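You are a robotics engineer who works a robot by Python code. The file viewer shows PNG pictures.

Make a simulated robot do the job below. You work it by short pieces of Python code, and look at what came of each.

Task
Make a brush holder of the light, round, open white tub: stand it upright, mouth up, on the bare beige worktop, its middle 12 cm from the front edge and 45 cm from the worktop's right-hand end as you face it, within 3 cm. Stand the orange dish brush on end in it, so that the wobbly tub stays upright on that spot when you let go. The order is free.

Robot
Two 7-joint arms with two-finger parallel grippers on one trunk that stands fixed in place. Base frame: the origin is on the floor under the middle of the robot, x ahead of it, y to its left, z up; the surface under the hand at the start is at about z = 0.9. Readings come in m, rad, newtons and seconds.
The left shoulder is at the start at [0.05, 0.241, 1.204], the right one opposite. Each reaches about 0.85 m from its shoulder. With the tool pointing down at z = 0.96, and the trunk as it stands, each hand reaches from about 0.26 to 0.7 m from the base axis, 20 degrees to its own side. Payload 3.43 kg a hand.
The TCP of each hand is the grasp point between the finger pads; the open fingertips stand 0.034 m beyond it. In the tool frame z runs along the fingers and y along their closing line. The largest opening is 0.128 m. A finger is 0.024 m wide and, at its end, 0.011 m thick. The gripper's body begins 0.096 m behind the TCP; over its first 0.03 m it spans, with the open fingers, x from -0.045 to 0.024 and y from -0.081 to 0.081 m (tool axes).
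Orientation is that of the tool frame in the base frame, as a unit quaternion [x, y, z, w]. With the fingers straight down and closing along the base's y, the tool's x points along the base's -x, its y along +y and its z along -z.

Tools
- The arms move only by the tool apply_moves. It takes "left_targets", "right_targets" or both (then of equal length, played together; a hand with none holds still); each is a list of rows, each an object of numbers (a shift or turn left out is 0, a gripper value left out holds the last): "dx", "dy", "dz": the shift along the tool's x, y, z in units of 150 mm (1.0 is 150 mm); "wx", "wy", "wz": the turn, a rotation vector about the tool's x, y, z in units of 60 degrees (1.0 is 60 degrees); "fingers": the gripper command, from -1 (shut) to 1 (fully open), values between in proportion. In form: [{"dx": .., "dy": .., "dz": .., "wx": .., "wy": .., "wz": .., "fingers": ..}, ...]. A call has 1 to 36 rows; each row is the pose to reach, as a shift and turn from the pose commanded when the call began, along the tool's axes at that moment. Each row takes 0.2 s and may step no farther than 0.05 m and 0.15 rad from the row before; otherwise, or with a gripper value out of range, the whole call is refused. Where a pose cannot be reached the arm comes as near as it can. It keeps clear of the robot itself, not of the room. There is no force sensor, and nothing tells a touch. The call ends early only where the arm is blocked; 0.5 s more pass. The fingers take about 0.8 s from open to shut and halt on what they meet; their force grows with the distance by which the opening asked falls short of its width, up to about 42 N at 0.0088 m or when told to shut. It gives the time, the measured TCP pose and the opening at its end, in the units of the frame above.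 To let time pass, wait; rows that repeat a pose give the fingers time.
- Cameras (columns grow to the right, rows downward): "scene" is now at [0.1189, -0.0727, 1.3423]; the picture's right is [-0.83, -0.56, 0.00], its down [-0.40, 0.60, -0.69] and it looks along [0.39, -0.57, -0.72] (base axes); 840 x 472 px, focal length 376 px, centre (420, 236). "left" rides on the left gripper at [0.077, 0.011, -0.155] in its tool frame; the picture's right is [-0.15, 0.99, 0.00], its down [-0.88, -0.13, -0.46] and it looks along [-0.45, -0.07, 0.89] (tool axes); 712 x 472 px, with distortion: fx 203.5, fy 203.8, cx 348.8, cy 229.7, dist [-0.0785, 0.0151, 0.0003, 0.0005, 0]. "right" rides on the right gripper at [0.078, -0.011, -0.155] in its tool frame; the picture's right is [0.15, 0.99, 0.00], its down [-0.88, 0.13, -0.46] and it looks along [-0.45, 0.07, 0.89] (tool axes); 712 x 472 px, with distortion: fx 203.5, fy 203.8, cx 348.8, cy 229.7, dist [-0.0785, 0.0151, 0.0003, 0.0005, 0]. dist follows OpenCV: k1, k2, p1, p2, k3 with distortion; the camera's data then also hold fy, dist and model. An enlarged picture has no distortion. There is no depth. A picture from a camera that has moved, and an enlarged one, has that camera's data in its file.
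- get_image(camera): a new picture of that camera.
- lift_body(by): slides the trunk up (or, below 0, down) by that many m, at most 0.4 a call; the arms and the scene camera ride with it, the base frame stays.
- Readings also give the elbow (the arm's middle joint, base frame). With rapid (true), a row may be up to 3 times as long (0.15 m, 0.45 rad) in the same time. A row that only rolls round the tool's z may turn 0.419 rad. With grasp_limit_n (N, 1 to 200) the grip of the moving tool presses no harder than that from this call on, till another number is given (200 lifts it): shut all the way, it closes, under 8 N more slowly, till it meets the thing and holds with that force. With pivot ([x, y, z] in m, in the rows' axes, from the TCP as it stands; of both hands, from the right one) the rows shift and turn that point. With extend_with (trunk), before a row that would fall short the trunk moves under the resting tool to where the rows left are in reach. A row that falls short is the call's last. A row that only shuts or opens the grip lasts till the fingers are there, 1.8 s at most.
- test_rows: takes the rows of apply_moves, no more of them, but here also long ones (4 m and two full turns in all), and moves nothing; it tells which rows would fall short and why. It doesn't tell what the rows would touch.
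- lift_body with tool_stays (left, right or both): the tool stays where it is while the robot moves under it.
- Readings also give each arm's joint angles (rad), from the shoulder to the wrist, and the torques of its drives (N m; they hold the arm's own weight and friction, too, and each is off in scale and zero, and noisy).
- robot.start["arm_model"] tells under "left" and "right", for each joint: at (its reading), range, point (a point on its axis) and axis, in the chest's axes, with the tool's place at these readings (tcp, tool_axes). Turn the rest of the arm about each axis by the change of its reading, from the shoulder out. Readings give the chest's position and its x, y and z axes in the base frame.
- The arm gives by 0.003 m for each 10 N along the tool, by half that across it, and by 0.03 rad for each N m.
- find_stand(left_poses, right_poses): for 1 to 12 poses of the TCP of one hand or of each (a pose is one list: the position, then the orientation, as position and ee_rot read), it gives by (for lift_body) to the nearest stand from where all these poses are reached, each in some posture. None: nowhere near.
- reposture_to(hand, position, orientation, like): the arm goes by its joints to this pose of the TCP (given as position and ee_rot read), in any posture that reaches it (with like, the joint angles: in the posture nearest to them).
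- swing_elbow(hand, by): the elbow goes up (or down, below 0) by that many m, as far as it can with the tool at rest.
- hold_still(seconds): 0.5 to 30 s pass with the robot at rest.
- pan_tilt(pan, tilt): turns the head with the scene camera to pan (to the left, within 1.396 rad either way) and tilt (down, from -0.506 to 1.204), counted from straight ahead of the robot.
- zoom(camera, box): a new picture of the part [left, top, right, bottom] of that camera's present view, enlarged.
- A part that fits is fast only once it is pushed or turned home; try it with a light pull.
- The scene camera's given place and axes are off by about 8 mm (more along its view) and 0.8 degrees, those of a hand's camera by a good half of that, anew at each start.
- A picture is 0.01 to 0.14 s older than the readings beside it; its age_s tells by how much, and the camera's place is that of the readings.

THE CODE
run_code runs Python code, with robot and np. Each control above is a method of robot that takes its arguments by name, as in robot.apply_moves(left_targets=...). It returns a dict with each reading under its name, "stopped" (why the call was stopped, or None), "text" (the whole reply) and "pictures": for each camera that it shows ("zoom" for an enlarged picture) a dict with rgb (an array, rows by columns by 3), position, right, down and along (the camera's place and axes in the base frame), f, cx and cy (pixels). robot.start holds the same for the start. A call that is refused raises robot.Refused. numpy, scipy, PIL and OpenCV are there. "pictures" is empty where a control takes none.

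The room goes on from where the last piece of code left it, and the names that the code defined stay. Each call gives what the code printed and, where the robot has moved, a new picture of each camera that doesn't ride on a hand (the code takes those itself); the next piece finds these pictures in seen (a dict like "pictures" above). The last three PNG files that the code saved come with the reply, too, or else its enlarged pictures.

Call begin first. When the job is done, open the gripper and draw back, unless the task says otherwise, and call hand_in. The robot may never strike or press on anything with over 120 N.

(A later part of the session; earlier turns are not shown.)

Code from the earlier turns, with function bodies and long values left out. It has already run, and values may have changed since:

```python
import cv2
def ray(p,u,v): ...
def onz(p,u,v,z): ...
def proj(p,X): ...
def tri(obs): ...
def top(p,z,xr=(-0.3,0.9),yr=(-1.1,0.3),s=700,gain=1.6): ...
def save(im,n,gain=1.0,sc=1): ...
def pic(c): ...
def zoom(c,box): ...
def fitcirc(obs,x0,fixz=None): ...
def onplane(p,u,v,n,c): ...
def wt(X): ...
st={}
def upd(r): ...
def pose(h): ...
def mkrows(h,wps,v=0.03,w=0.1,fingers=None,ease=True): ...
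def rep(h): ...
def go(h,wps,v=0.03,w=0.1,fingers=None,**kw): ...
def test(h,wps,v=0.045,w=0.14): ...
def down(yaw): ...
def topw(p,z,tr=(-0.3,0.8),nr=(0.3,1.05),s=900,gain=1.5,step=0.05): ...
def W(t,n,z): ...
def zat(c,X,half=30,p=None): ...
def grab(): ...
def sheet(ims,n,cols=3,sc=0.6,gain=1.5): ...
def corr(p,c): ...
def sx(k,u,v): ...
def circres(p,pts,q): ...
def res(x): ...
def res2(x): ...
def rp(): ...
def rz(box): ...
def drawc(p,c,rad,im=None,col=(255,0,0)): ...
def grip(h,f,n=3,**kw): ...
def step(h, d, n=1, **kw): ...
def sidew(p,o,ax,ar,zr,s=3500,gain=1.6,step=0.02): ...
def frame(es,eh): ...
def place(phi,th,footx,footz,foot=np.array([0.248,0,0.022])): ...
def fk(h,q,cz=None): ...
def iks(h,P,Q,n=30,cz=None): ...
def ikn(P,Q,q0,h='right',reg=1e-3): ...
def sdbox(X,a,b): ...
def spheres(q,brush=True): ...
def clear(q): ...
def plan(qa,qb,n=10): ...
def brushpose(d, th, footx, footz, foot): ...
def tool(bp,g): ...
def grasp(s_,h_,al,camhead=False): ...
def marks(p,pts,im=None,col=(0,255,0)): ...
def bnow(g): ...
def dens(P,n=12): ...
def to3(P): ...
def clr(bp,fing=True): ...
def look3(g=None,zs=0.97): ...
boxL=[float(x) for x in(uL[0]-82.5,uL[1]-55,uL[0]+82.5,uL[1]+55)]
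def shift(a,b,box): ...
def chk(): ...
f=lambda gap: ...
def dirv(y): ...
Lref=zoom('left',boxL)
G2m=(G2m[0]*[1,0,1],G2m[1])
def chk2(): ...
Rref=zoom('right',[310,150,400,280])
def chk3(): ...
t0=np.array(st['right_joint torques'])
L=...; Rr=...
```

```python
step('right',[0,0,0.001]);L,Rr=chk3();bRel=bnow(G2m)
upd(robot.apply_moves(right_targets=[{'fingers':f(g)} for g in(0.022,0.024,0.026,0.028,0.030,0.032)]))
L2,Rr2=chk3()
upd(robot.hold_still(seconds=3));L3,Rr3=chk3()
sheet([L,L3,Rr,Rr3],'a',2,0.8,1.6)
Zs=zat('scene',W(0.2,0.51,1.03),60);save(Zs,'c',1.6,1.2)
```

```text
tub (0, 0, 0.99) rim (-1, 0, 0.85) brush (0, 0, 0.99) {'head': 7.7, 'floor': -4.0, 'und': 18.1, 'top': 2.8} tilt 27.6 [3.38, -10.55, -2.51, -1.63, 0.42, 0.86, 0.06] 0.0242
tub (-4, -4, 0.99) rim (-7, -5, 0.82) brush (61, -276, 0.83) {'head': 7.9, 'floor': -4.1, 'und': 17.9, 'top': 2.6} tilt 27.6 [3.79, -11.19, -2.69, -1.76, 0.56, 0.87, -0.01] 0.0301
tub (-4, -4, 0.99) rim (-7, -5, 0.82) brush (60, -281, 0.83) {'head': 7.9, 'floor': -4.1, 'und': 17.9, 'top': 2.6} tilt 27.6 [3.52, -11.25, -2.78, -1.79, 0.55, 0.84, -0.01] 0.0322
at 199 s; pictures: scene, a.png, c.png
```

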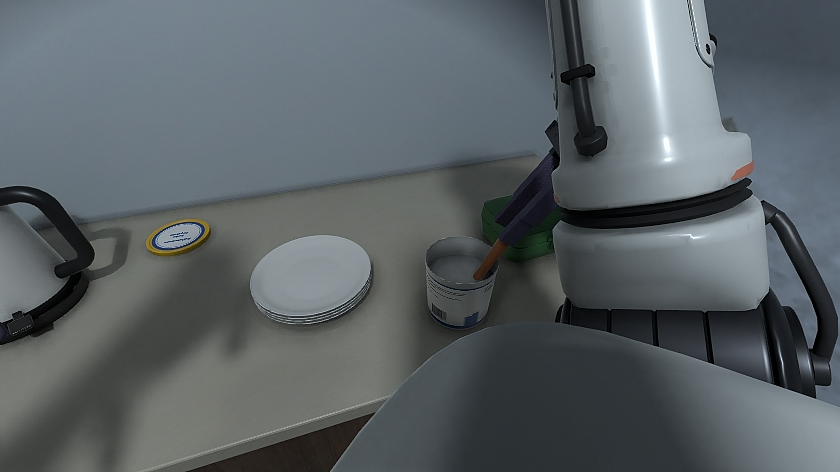

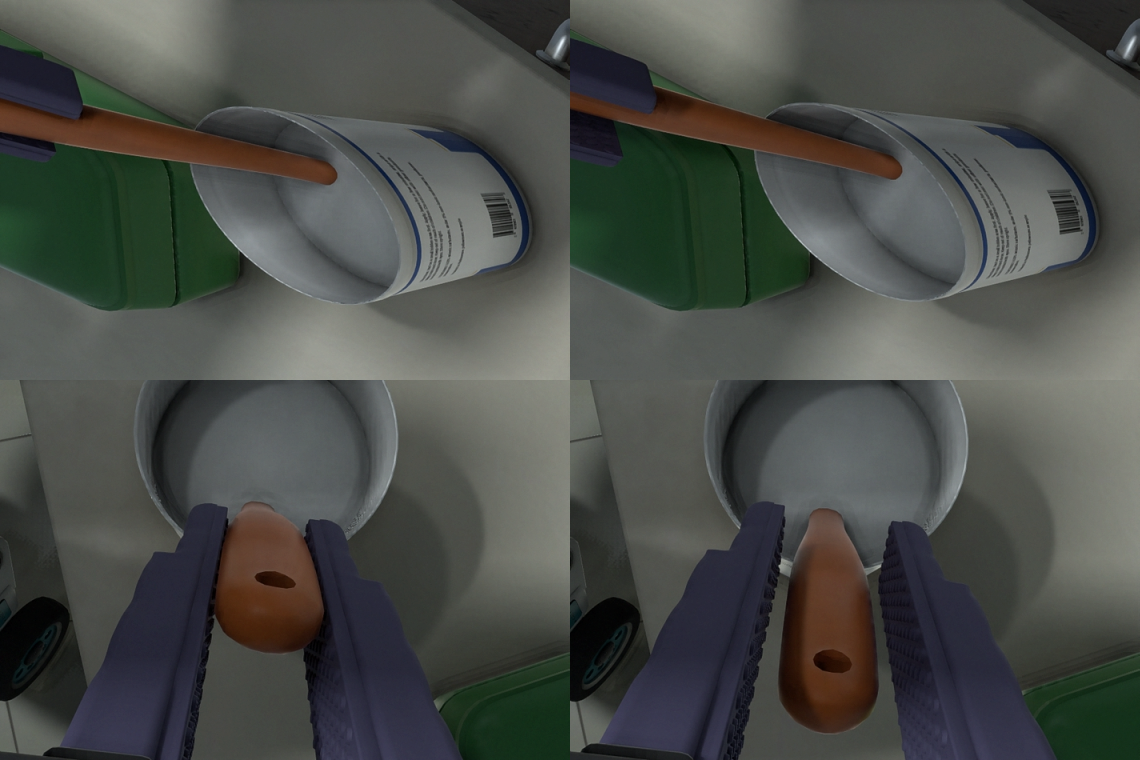

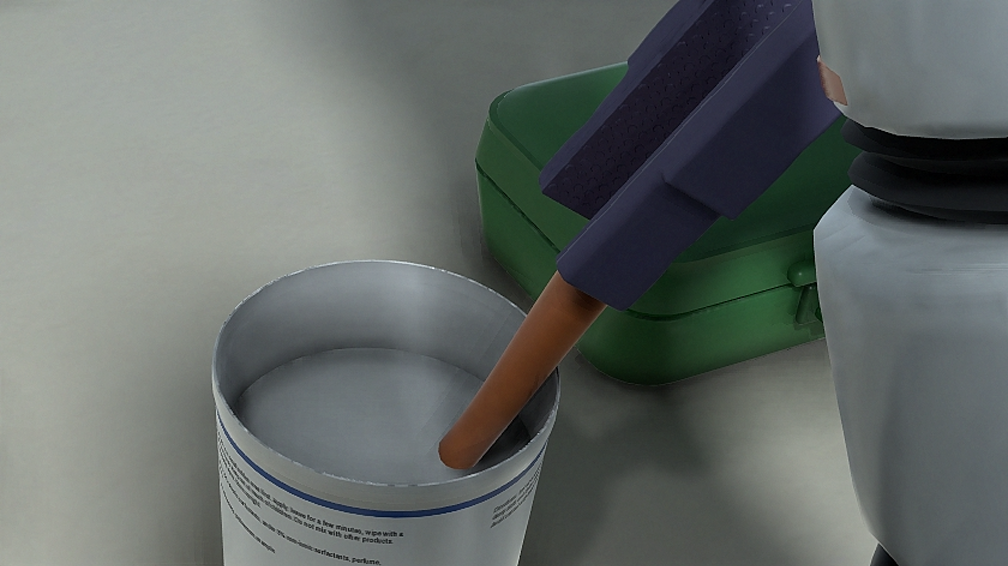

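```python
grip('right',f(0.08),3,grasp_limit_n=200)
p,Rr=pose('right')
go('right',[(p-0.11*Rr.apply([0,0,1]),Rr)],v=0.012,fingers=1)
K1=rz((240,100,460,300))
go('right',[(W(0.27,0.50,1.22),down(135))],v=0.02,w=0.08)
K2=rz((200,20,500,290))
save(K1,'a',1.6,1.5);save(K2,'b',1.6,1.5)
L=zoom('left',boxL);print('tub',shift(Lref,L,(590,230,670,310)))
Zs=zat('scene',W(0.2,0.51,1.03),80);save(Zs,'c',1.6,1.2)
```

```text
right pos [ 0.1827 -0.5174  1.0841] wt [0.2367 0.495  1.0841] z [ 0.4709  0.2198 -0.8544] y [ 0.4138 -0.9103 -0.0061] gap 0.0796 
   q [2.7, 0.298, 1.515, 2.098, 0.942, 1.335, -2.632] elbow [0.1712, -0.3519, 1.4694] chest z 1.2032 stopped None
right pos [ 0.1297 -0.5393  1.1802] wt [0.2896 0.4731 1.1802] z [ 0.4709  0.2198 -0.8544] y [ 0.4138 -0.9103 -0.0061] gap 0.128 
   q [2.745, 0.269, 1.253, 1.871, 0.792, 1.651, -2.581] elbow [0.1587, -0.3431, 1.4771] chest z 1.2032 stopped None
right pos [ 0.1657 -0.5459  1.2179] wt [0.2688 0.5032 1.2179] z [-0.0042 -0.0048 -1.    ] y [-0.7093 -0.7049  0.0063] gap 0.128 
   q [2.175, 0.082, 1.108, 1.799, 0.88, 1.758, -1.309] elbow [0.2986, -0.2853, 1.3838] chest z 1.2031 stopped None
tub (-4, -4, 0.97)
at 206 s; pictures: scene, a.png, b.png, c.png
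```

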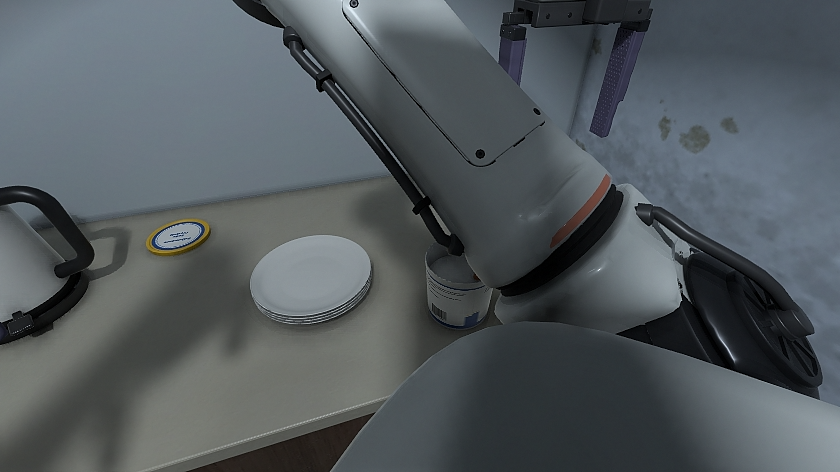

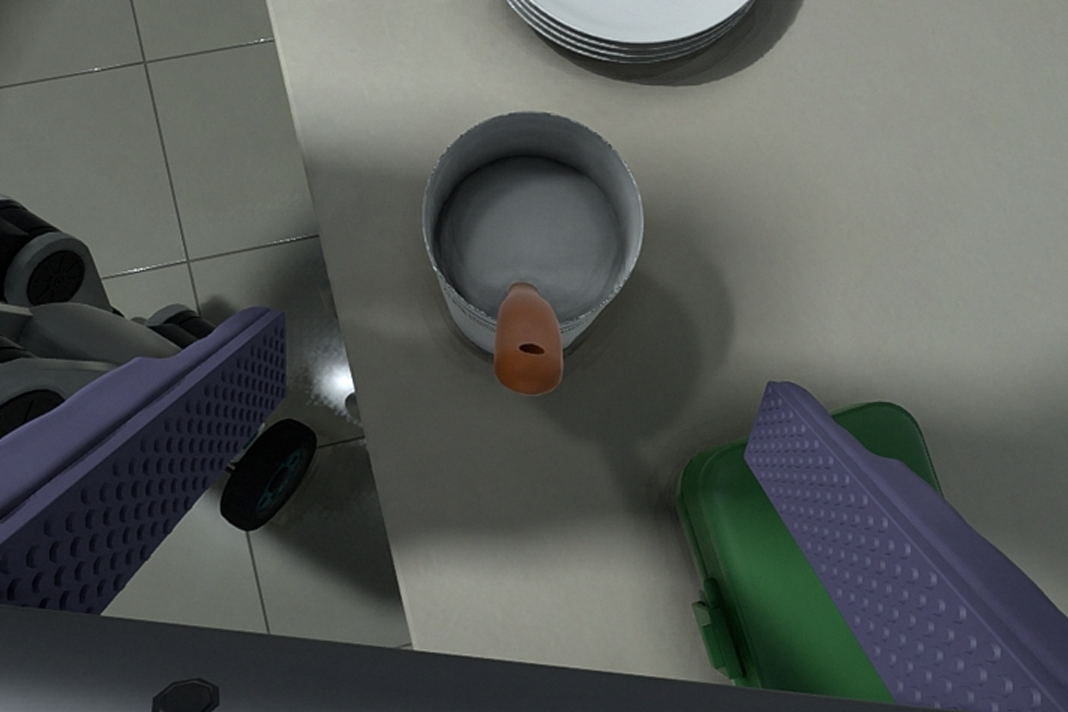

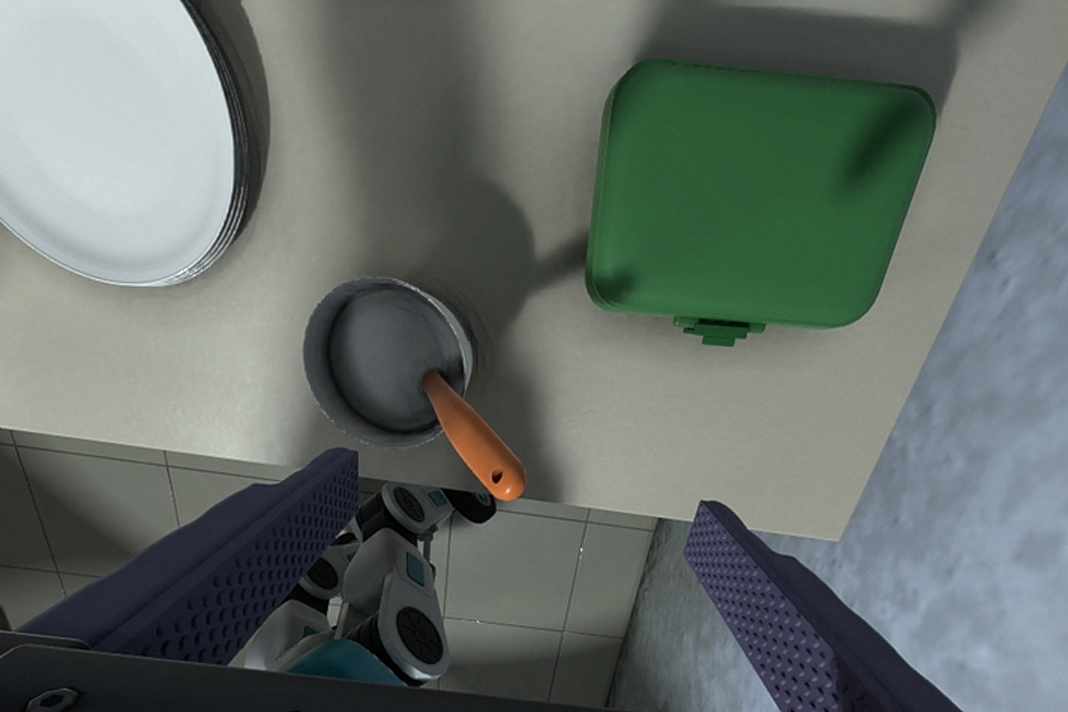

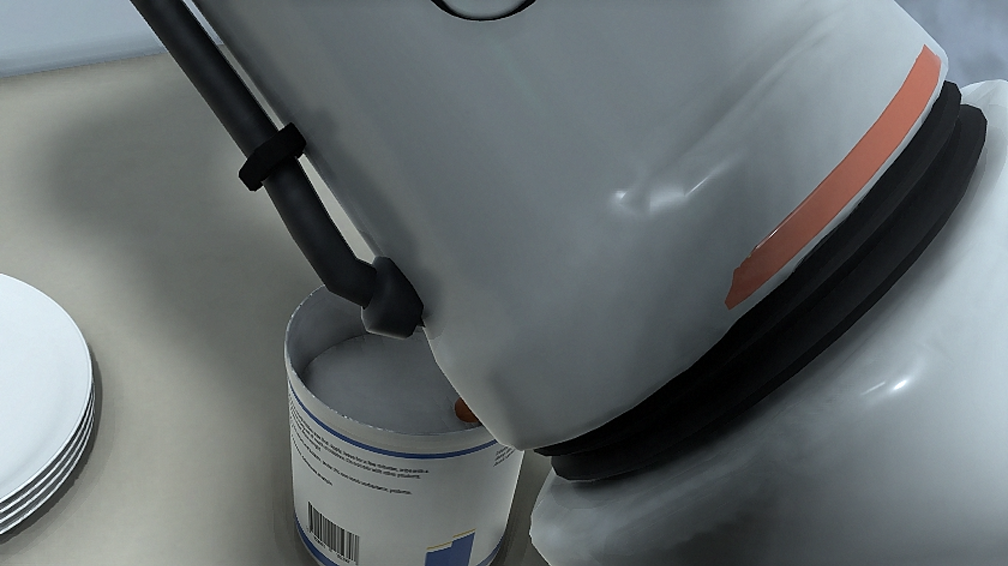

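```python
rm=[(K1,[np.array(a)/1.5 for a in[(422,215),(455,143),(530,111),(610,142),(644,215),(612,298),(450,291)]]),(K2,[np.array(a)/1.5 for a in[(304,352),(330,293),(380,277),(435,298),(467,360),(390,448),(330,420)]])]
c,e=fitcirc(rm,[0.249,-0.485,1.009,0.055]);print('rim',wt(c[:3]),c[3],e)
cor=wt(onz(K2,838/1.5,541/1.5,0.9));print('corner',cor,'edge',wt(onz(K2,100/1.5,439/1.5,0.9)),'end',wt(onz(K2,1000/1.5,203/1.5,0.9)))
print('from end',cor[0]-wt(c[:3])[0],'from front',wt(c[:3])[1]-cor[1])
Hf,e=tri([(K1,532/1.5,348/1.5),(K2,497/1.5,477/1.5)]);print('hole underside',wt(Hf),e)
Hn,e=tri([(K1,523/1.5,286/1.5),(K2,430/1.5,375/1.5)]);print('neck',wt(Hn),e)
v=Hf-Hn;print('lean',np.degrees(np.arccos(v[2]/np.linalg.norm(v))))
go('right',[(W(0.45,0.47,1.24),down(45))],v=0.025,w=0.09)
La=zoom('left',boxL);Sa_=zat('scene',W(0.2,0.51,1.02),90)
upd(robot.hold_still(seconds=20))
Lb=zoom('left',boxL);Sb_=zat('scene',W(0.2,0.51,1.02),90)
print('tub',shift(La,Lb,(590,230,670,310)),'brush',shift(La,Lb,(100,80,300,200)))
save(Lb,'a',1.6,1.2);sheet([Sa_,Sb_],'b',2,0.7,1.6)
```

```text
rim [0.1709 0.5185 1.0088] 0.05509420582794205 1.3118211537393192
corner [0.6133 0.3985 0.9   ] edge [-0.1266  0.4004  0.9   ] end [0.6137 0.6931 0.9   ]
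from end 0.44247317910053335 from front 0.11999940667188025
hole underside [0.2556 0.4885 1.1162] [array([-1.4, -2.1]), array([ 1.5, -0.4])]
neck [0.1903 0.5116 0.9641] [array([0.4, 0.5]), array([-0.4,  0.1])]
lean 24.471779446119246
right pos [ 0.012  -0.6524  1.2398] wt [0.4528 0.4698 1.2398] z [ 0.0029  0.0034 -1.    ] y [-0.7119  0.7023  0.0003] gap 0.128 
   q [2.449, 0.599, 0.86, 1.389, 0.899, 1.778, 0.028] elbow [0.1983, -0.427, 1.401] chest z 1.2033 stopped None
tub (-1, -1, 1.0) brush (-3, -2, 0.99)
at 231 s; pictures: scene, a.png, b.png
```

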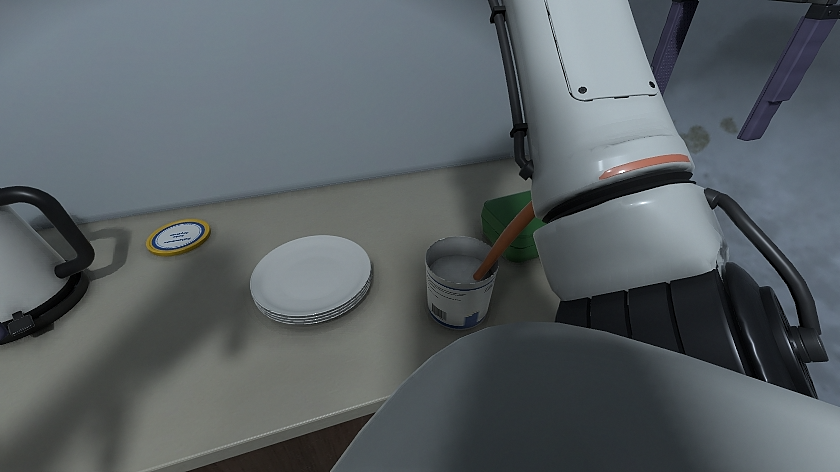

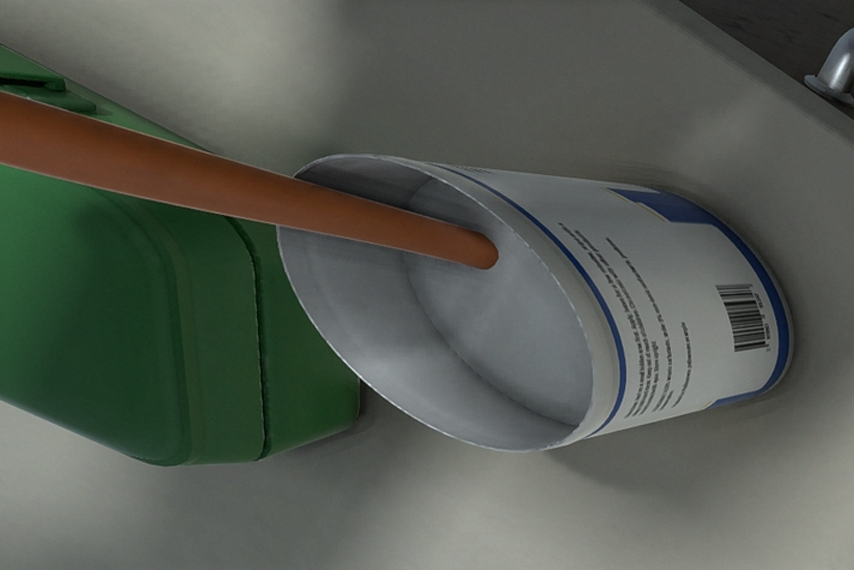

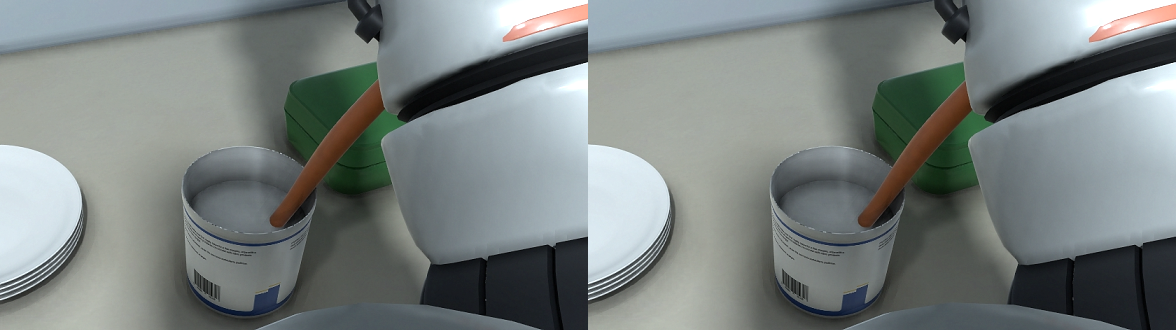

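```python
def sub(a,b,box):
    x0,y0,x1,y1=box;A=cv2.cvtColor(a['rgb'],cv2.COLOR_RGB2GRAY).astype(np.float32);B=cv2.cvtColor(b['rgb'],cv2.COLOR_RGB2GRAY).astype(np.float32)
    m=cv2.matchTemplate(B,A[y0:y1,x0:x1],cv2.TM_CCOEFF_NORMED);_,v,_,(i,j)=cv2.minMaxLoc(m)
    dx=(m[j,i-1]-m[j,i+1])/(2*(m[j,i-1]-2*m[j,i]+m[j,i+1]));dy=(m[j-1,i]-m[j+1,i])/(2*(m[j-1,i]-2*m[j,i]+m[j+1,i]))
    return round(float(i+dx-x0),1),round(float(j+dy-y0),1)
def rpt(L): print(round(st['time'],1),'barcode',sub(La,L,(590,225,660,300)),'rim',sub(La,L,(420,330,500,385)),'neck',sub(La,L,(370,180,430,235)),'case',sub(La,L,(150,330,310,400)))
print('before release',end=' ');rpt(Lref)
rpt(Lb)
for d in(0.5,0.5,0.5,10,30,30):
    upd(robot.hold_still(seconds=d));L=zoom('left',boxL);rpt(L)
sheet([Lref,L],'a',2,0.9,1.7)
```

```text
before release 230.5 barcode (3.1, 2.9) rim (3.0, 3.0) neck (72.0, 64.0) case (-2.0, -0.9)
230.5 barcode (-1.0, -0.9) rim (-1.3, -1.1) neck (-1.3, -1.0) case (-1.8, -0.8)
231.0 barcode (-1.0, -0.9) rim (-1.3, -1.1) neck (-1.3, -1.0) case (-1.7, -0.8)
231.5 barcode (-1.0, -0.9) rim (-1.3, -1.1) neck (-1.3, -1.0) case (-1.7, -0.8)
232.0 barcode (-1.0, -0.9) rim (-1.3, -1.0) neck (-1.3, -1.0) case (-1.7, -0.8)
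242.0 barcode (-1.0, -0.9) rim (-1.3, -1.0) neck (-1.4, -1.0) case (-1.8, -0.8)
272.0 barcode (-1.0, -0.9) rim (-1.3, -1.1) neck (-1.2, -1.0) case (-1.7, -0.8)
302.0 barcode (-1.0, -0.9) rim (-1.3, -1.1) neck (-1.3, -1.0) case (-1.8, -0.8)
at 302 s; pictures: scene, a.png
```

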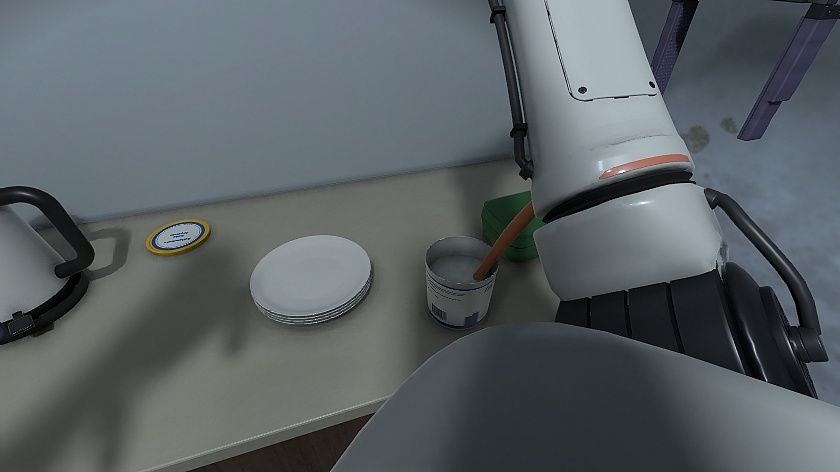

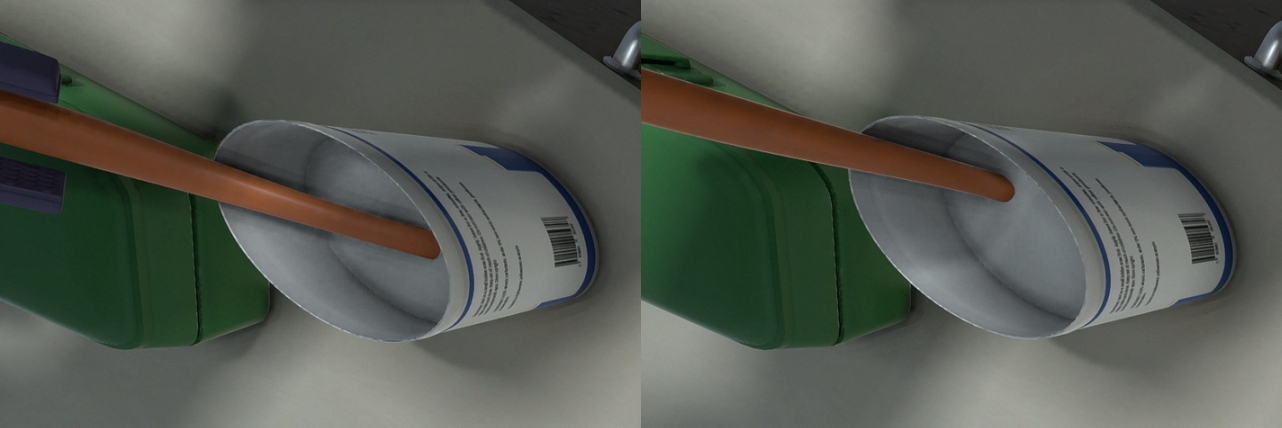

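Request:
hand_in()

```text
Handed in.
```

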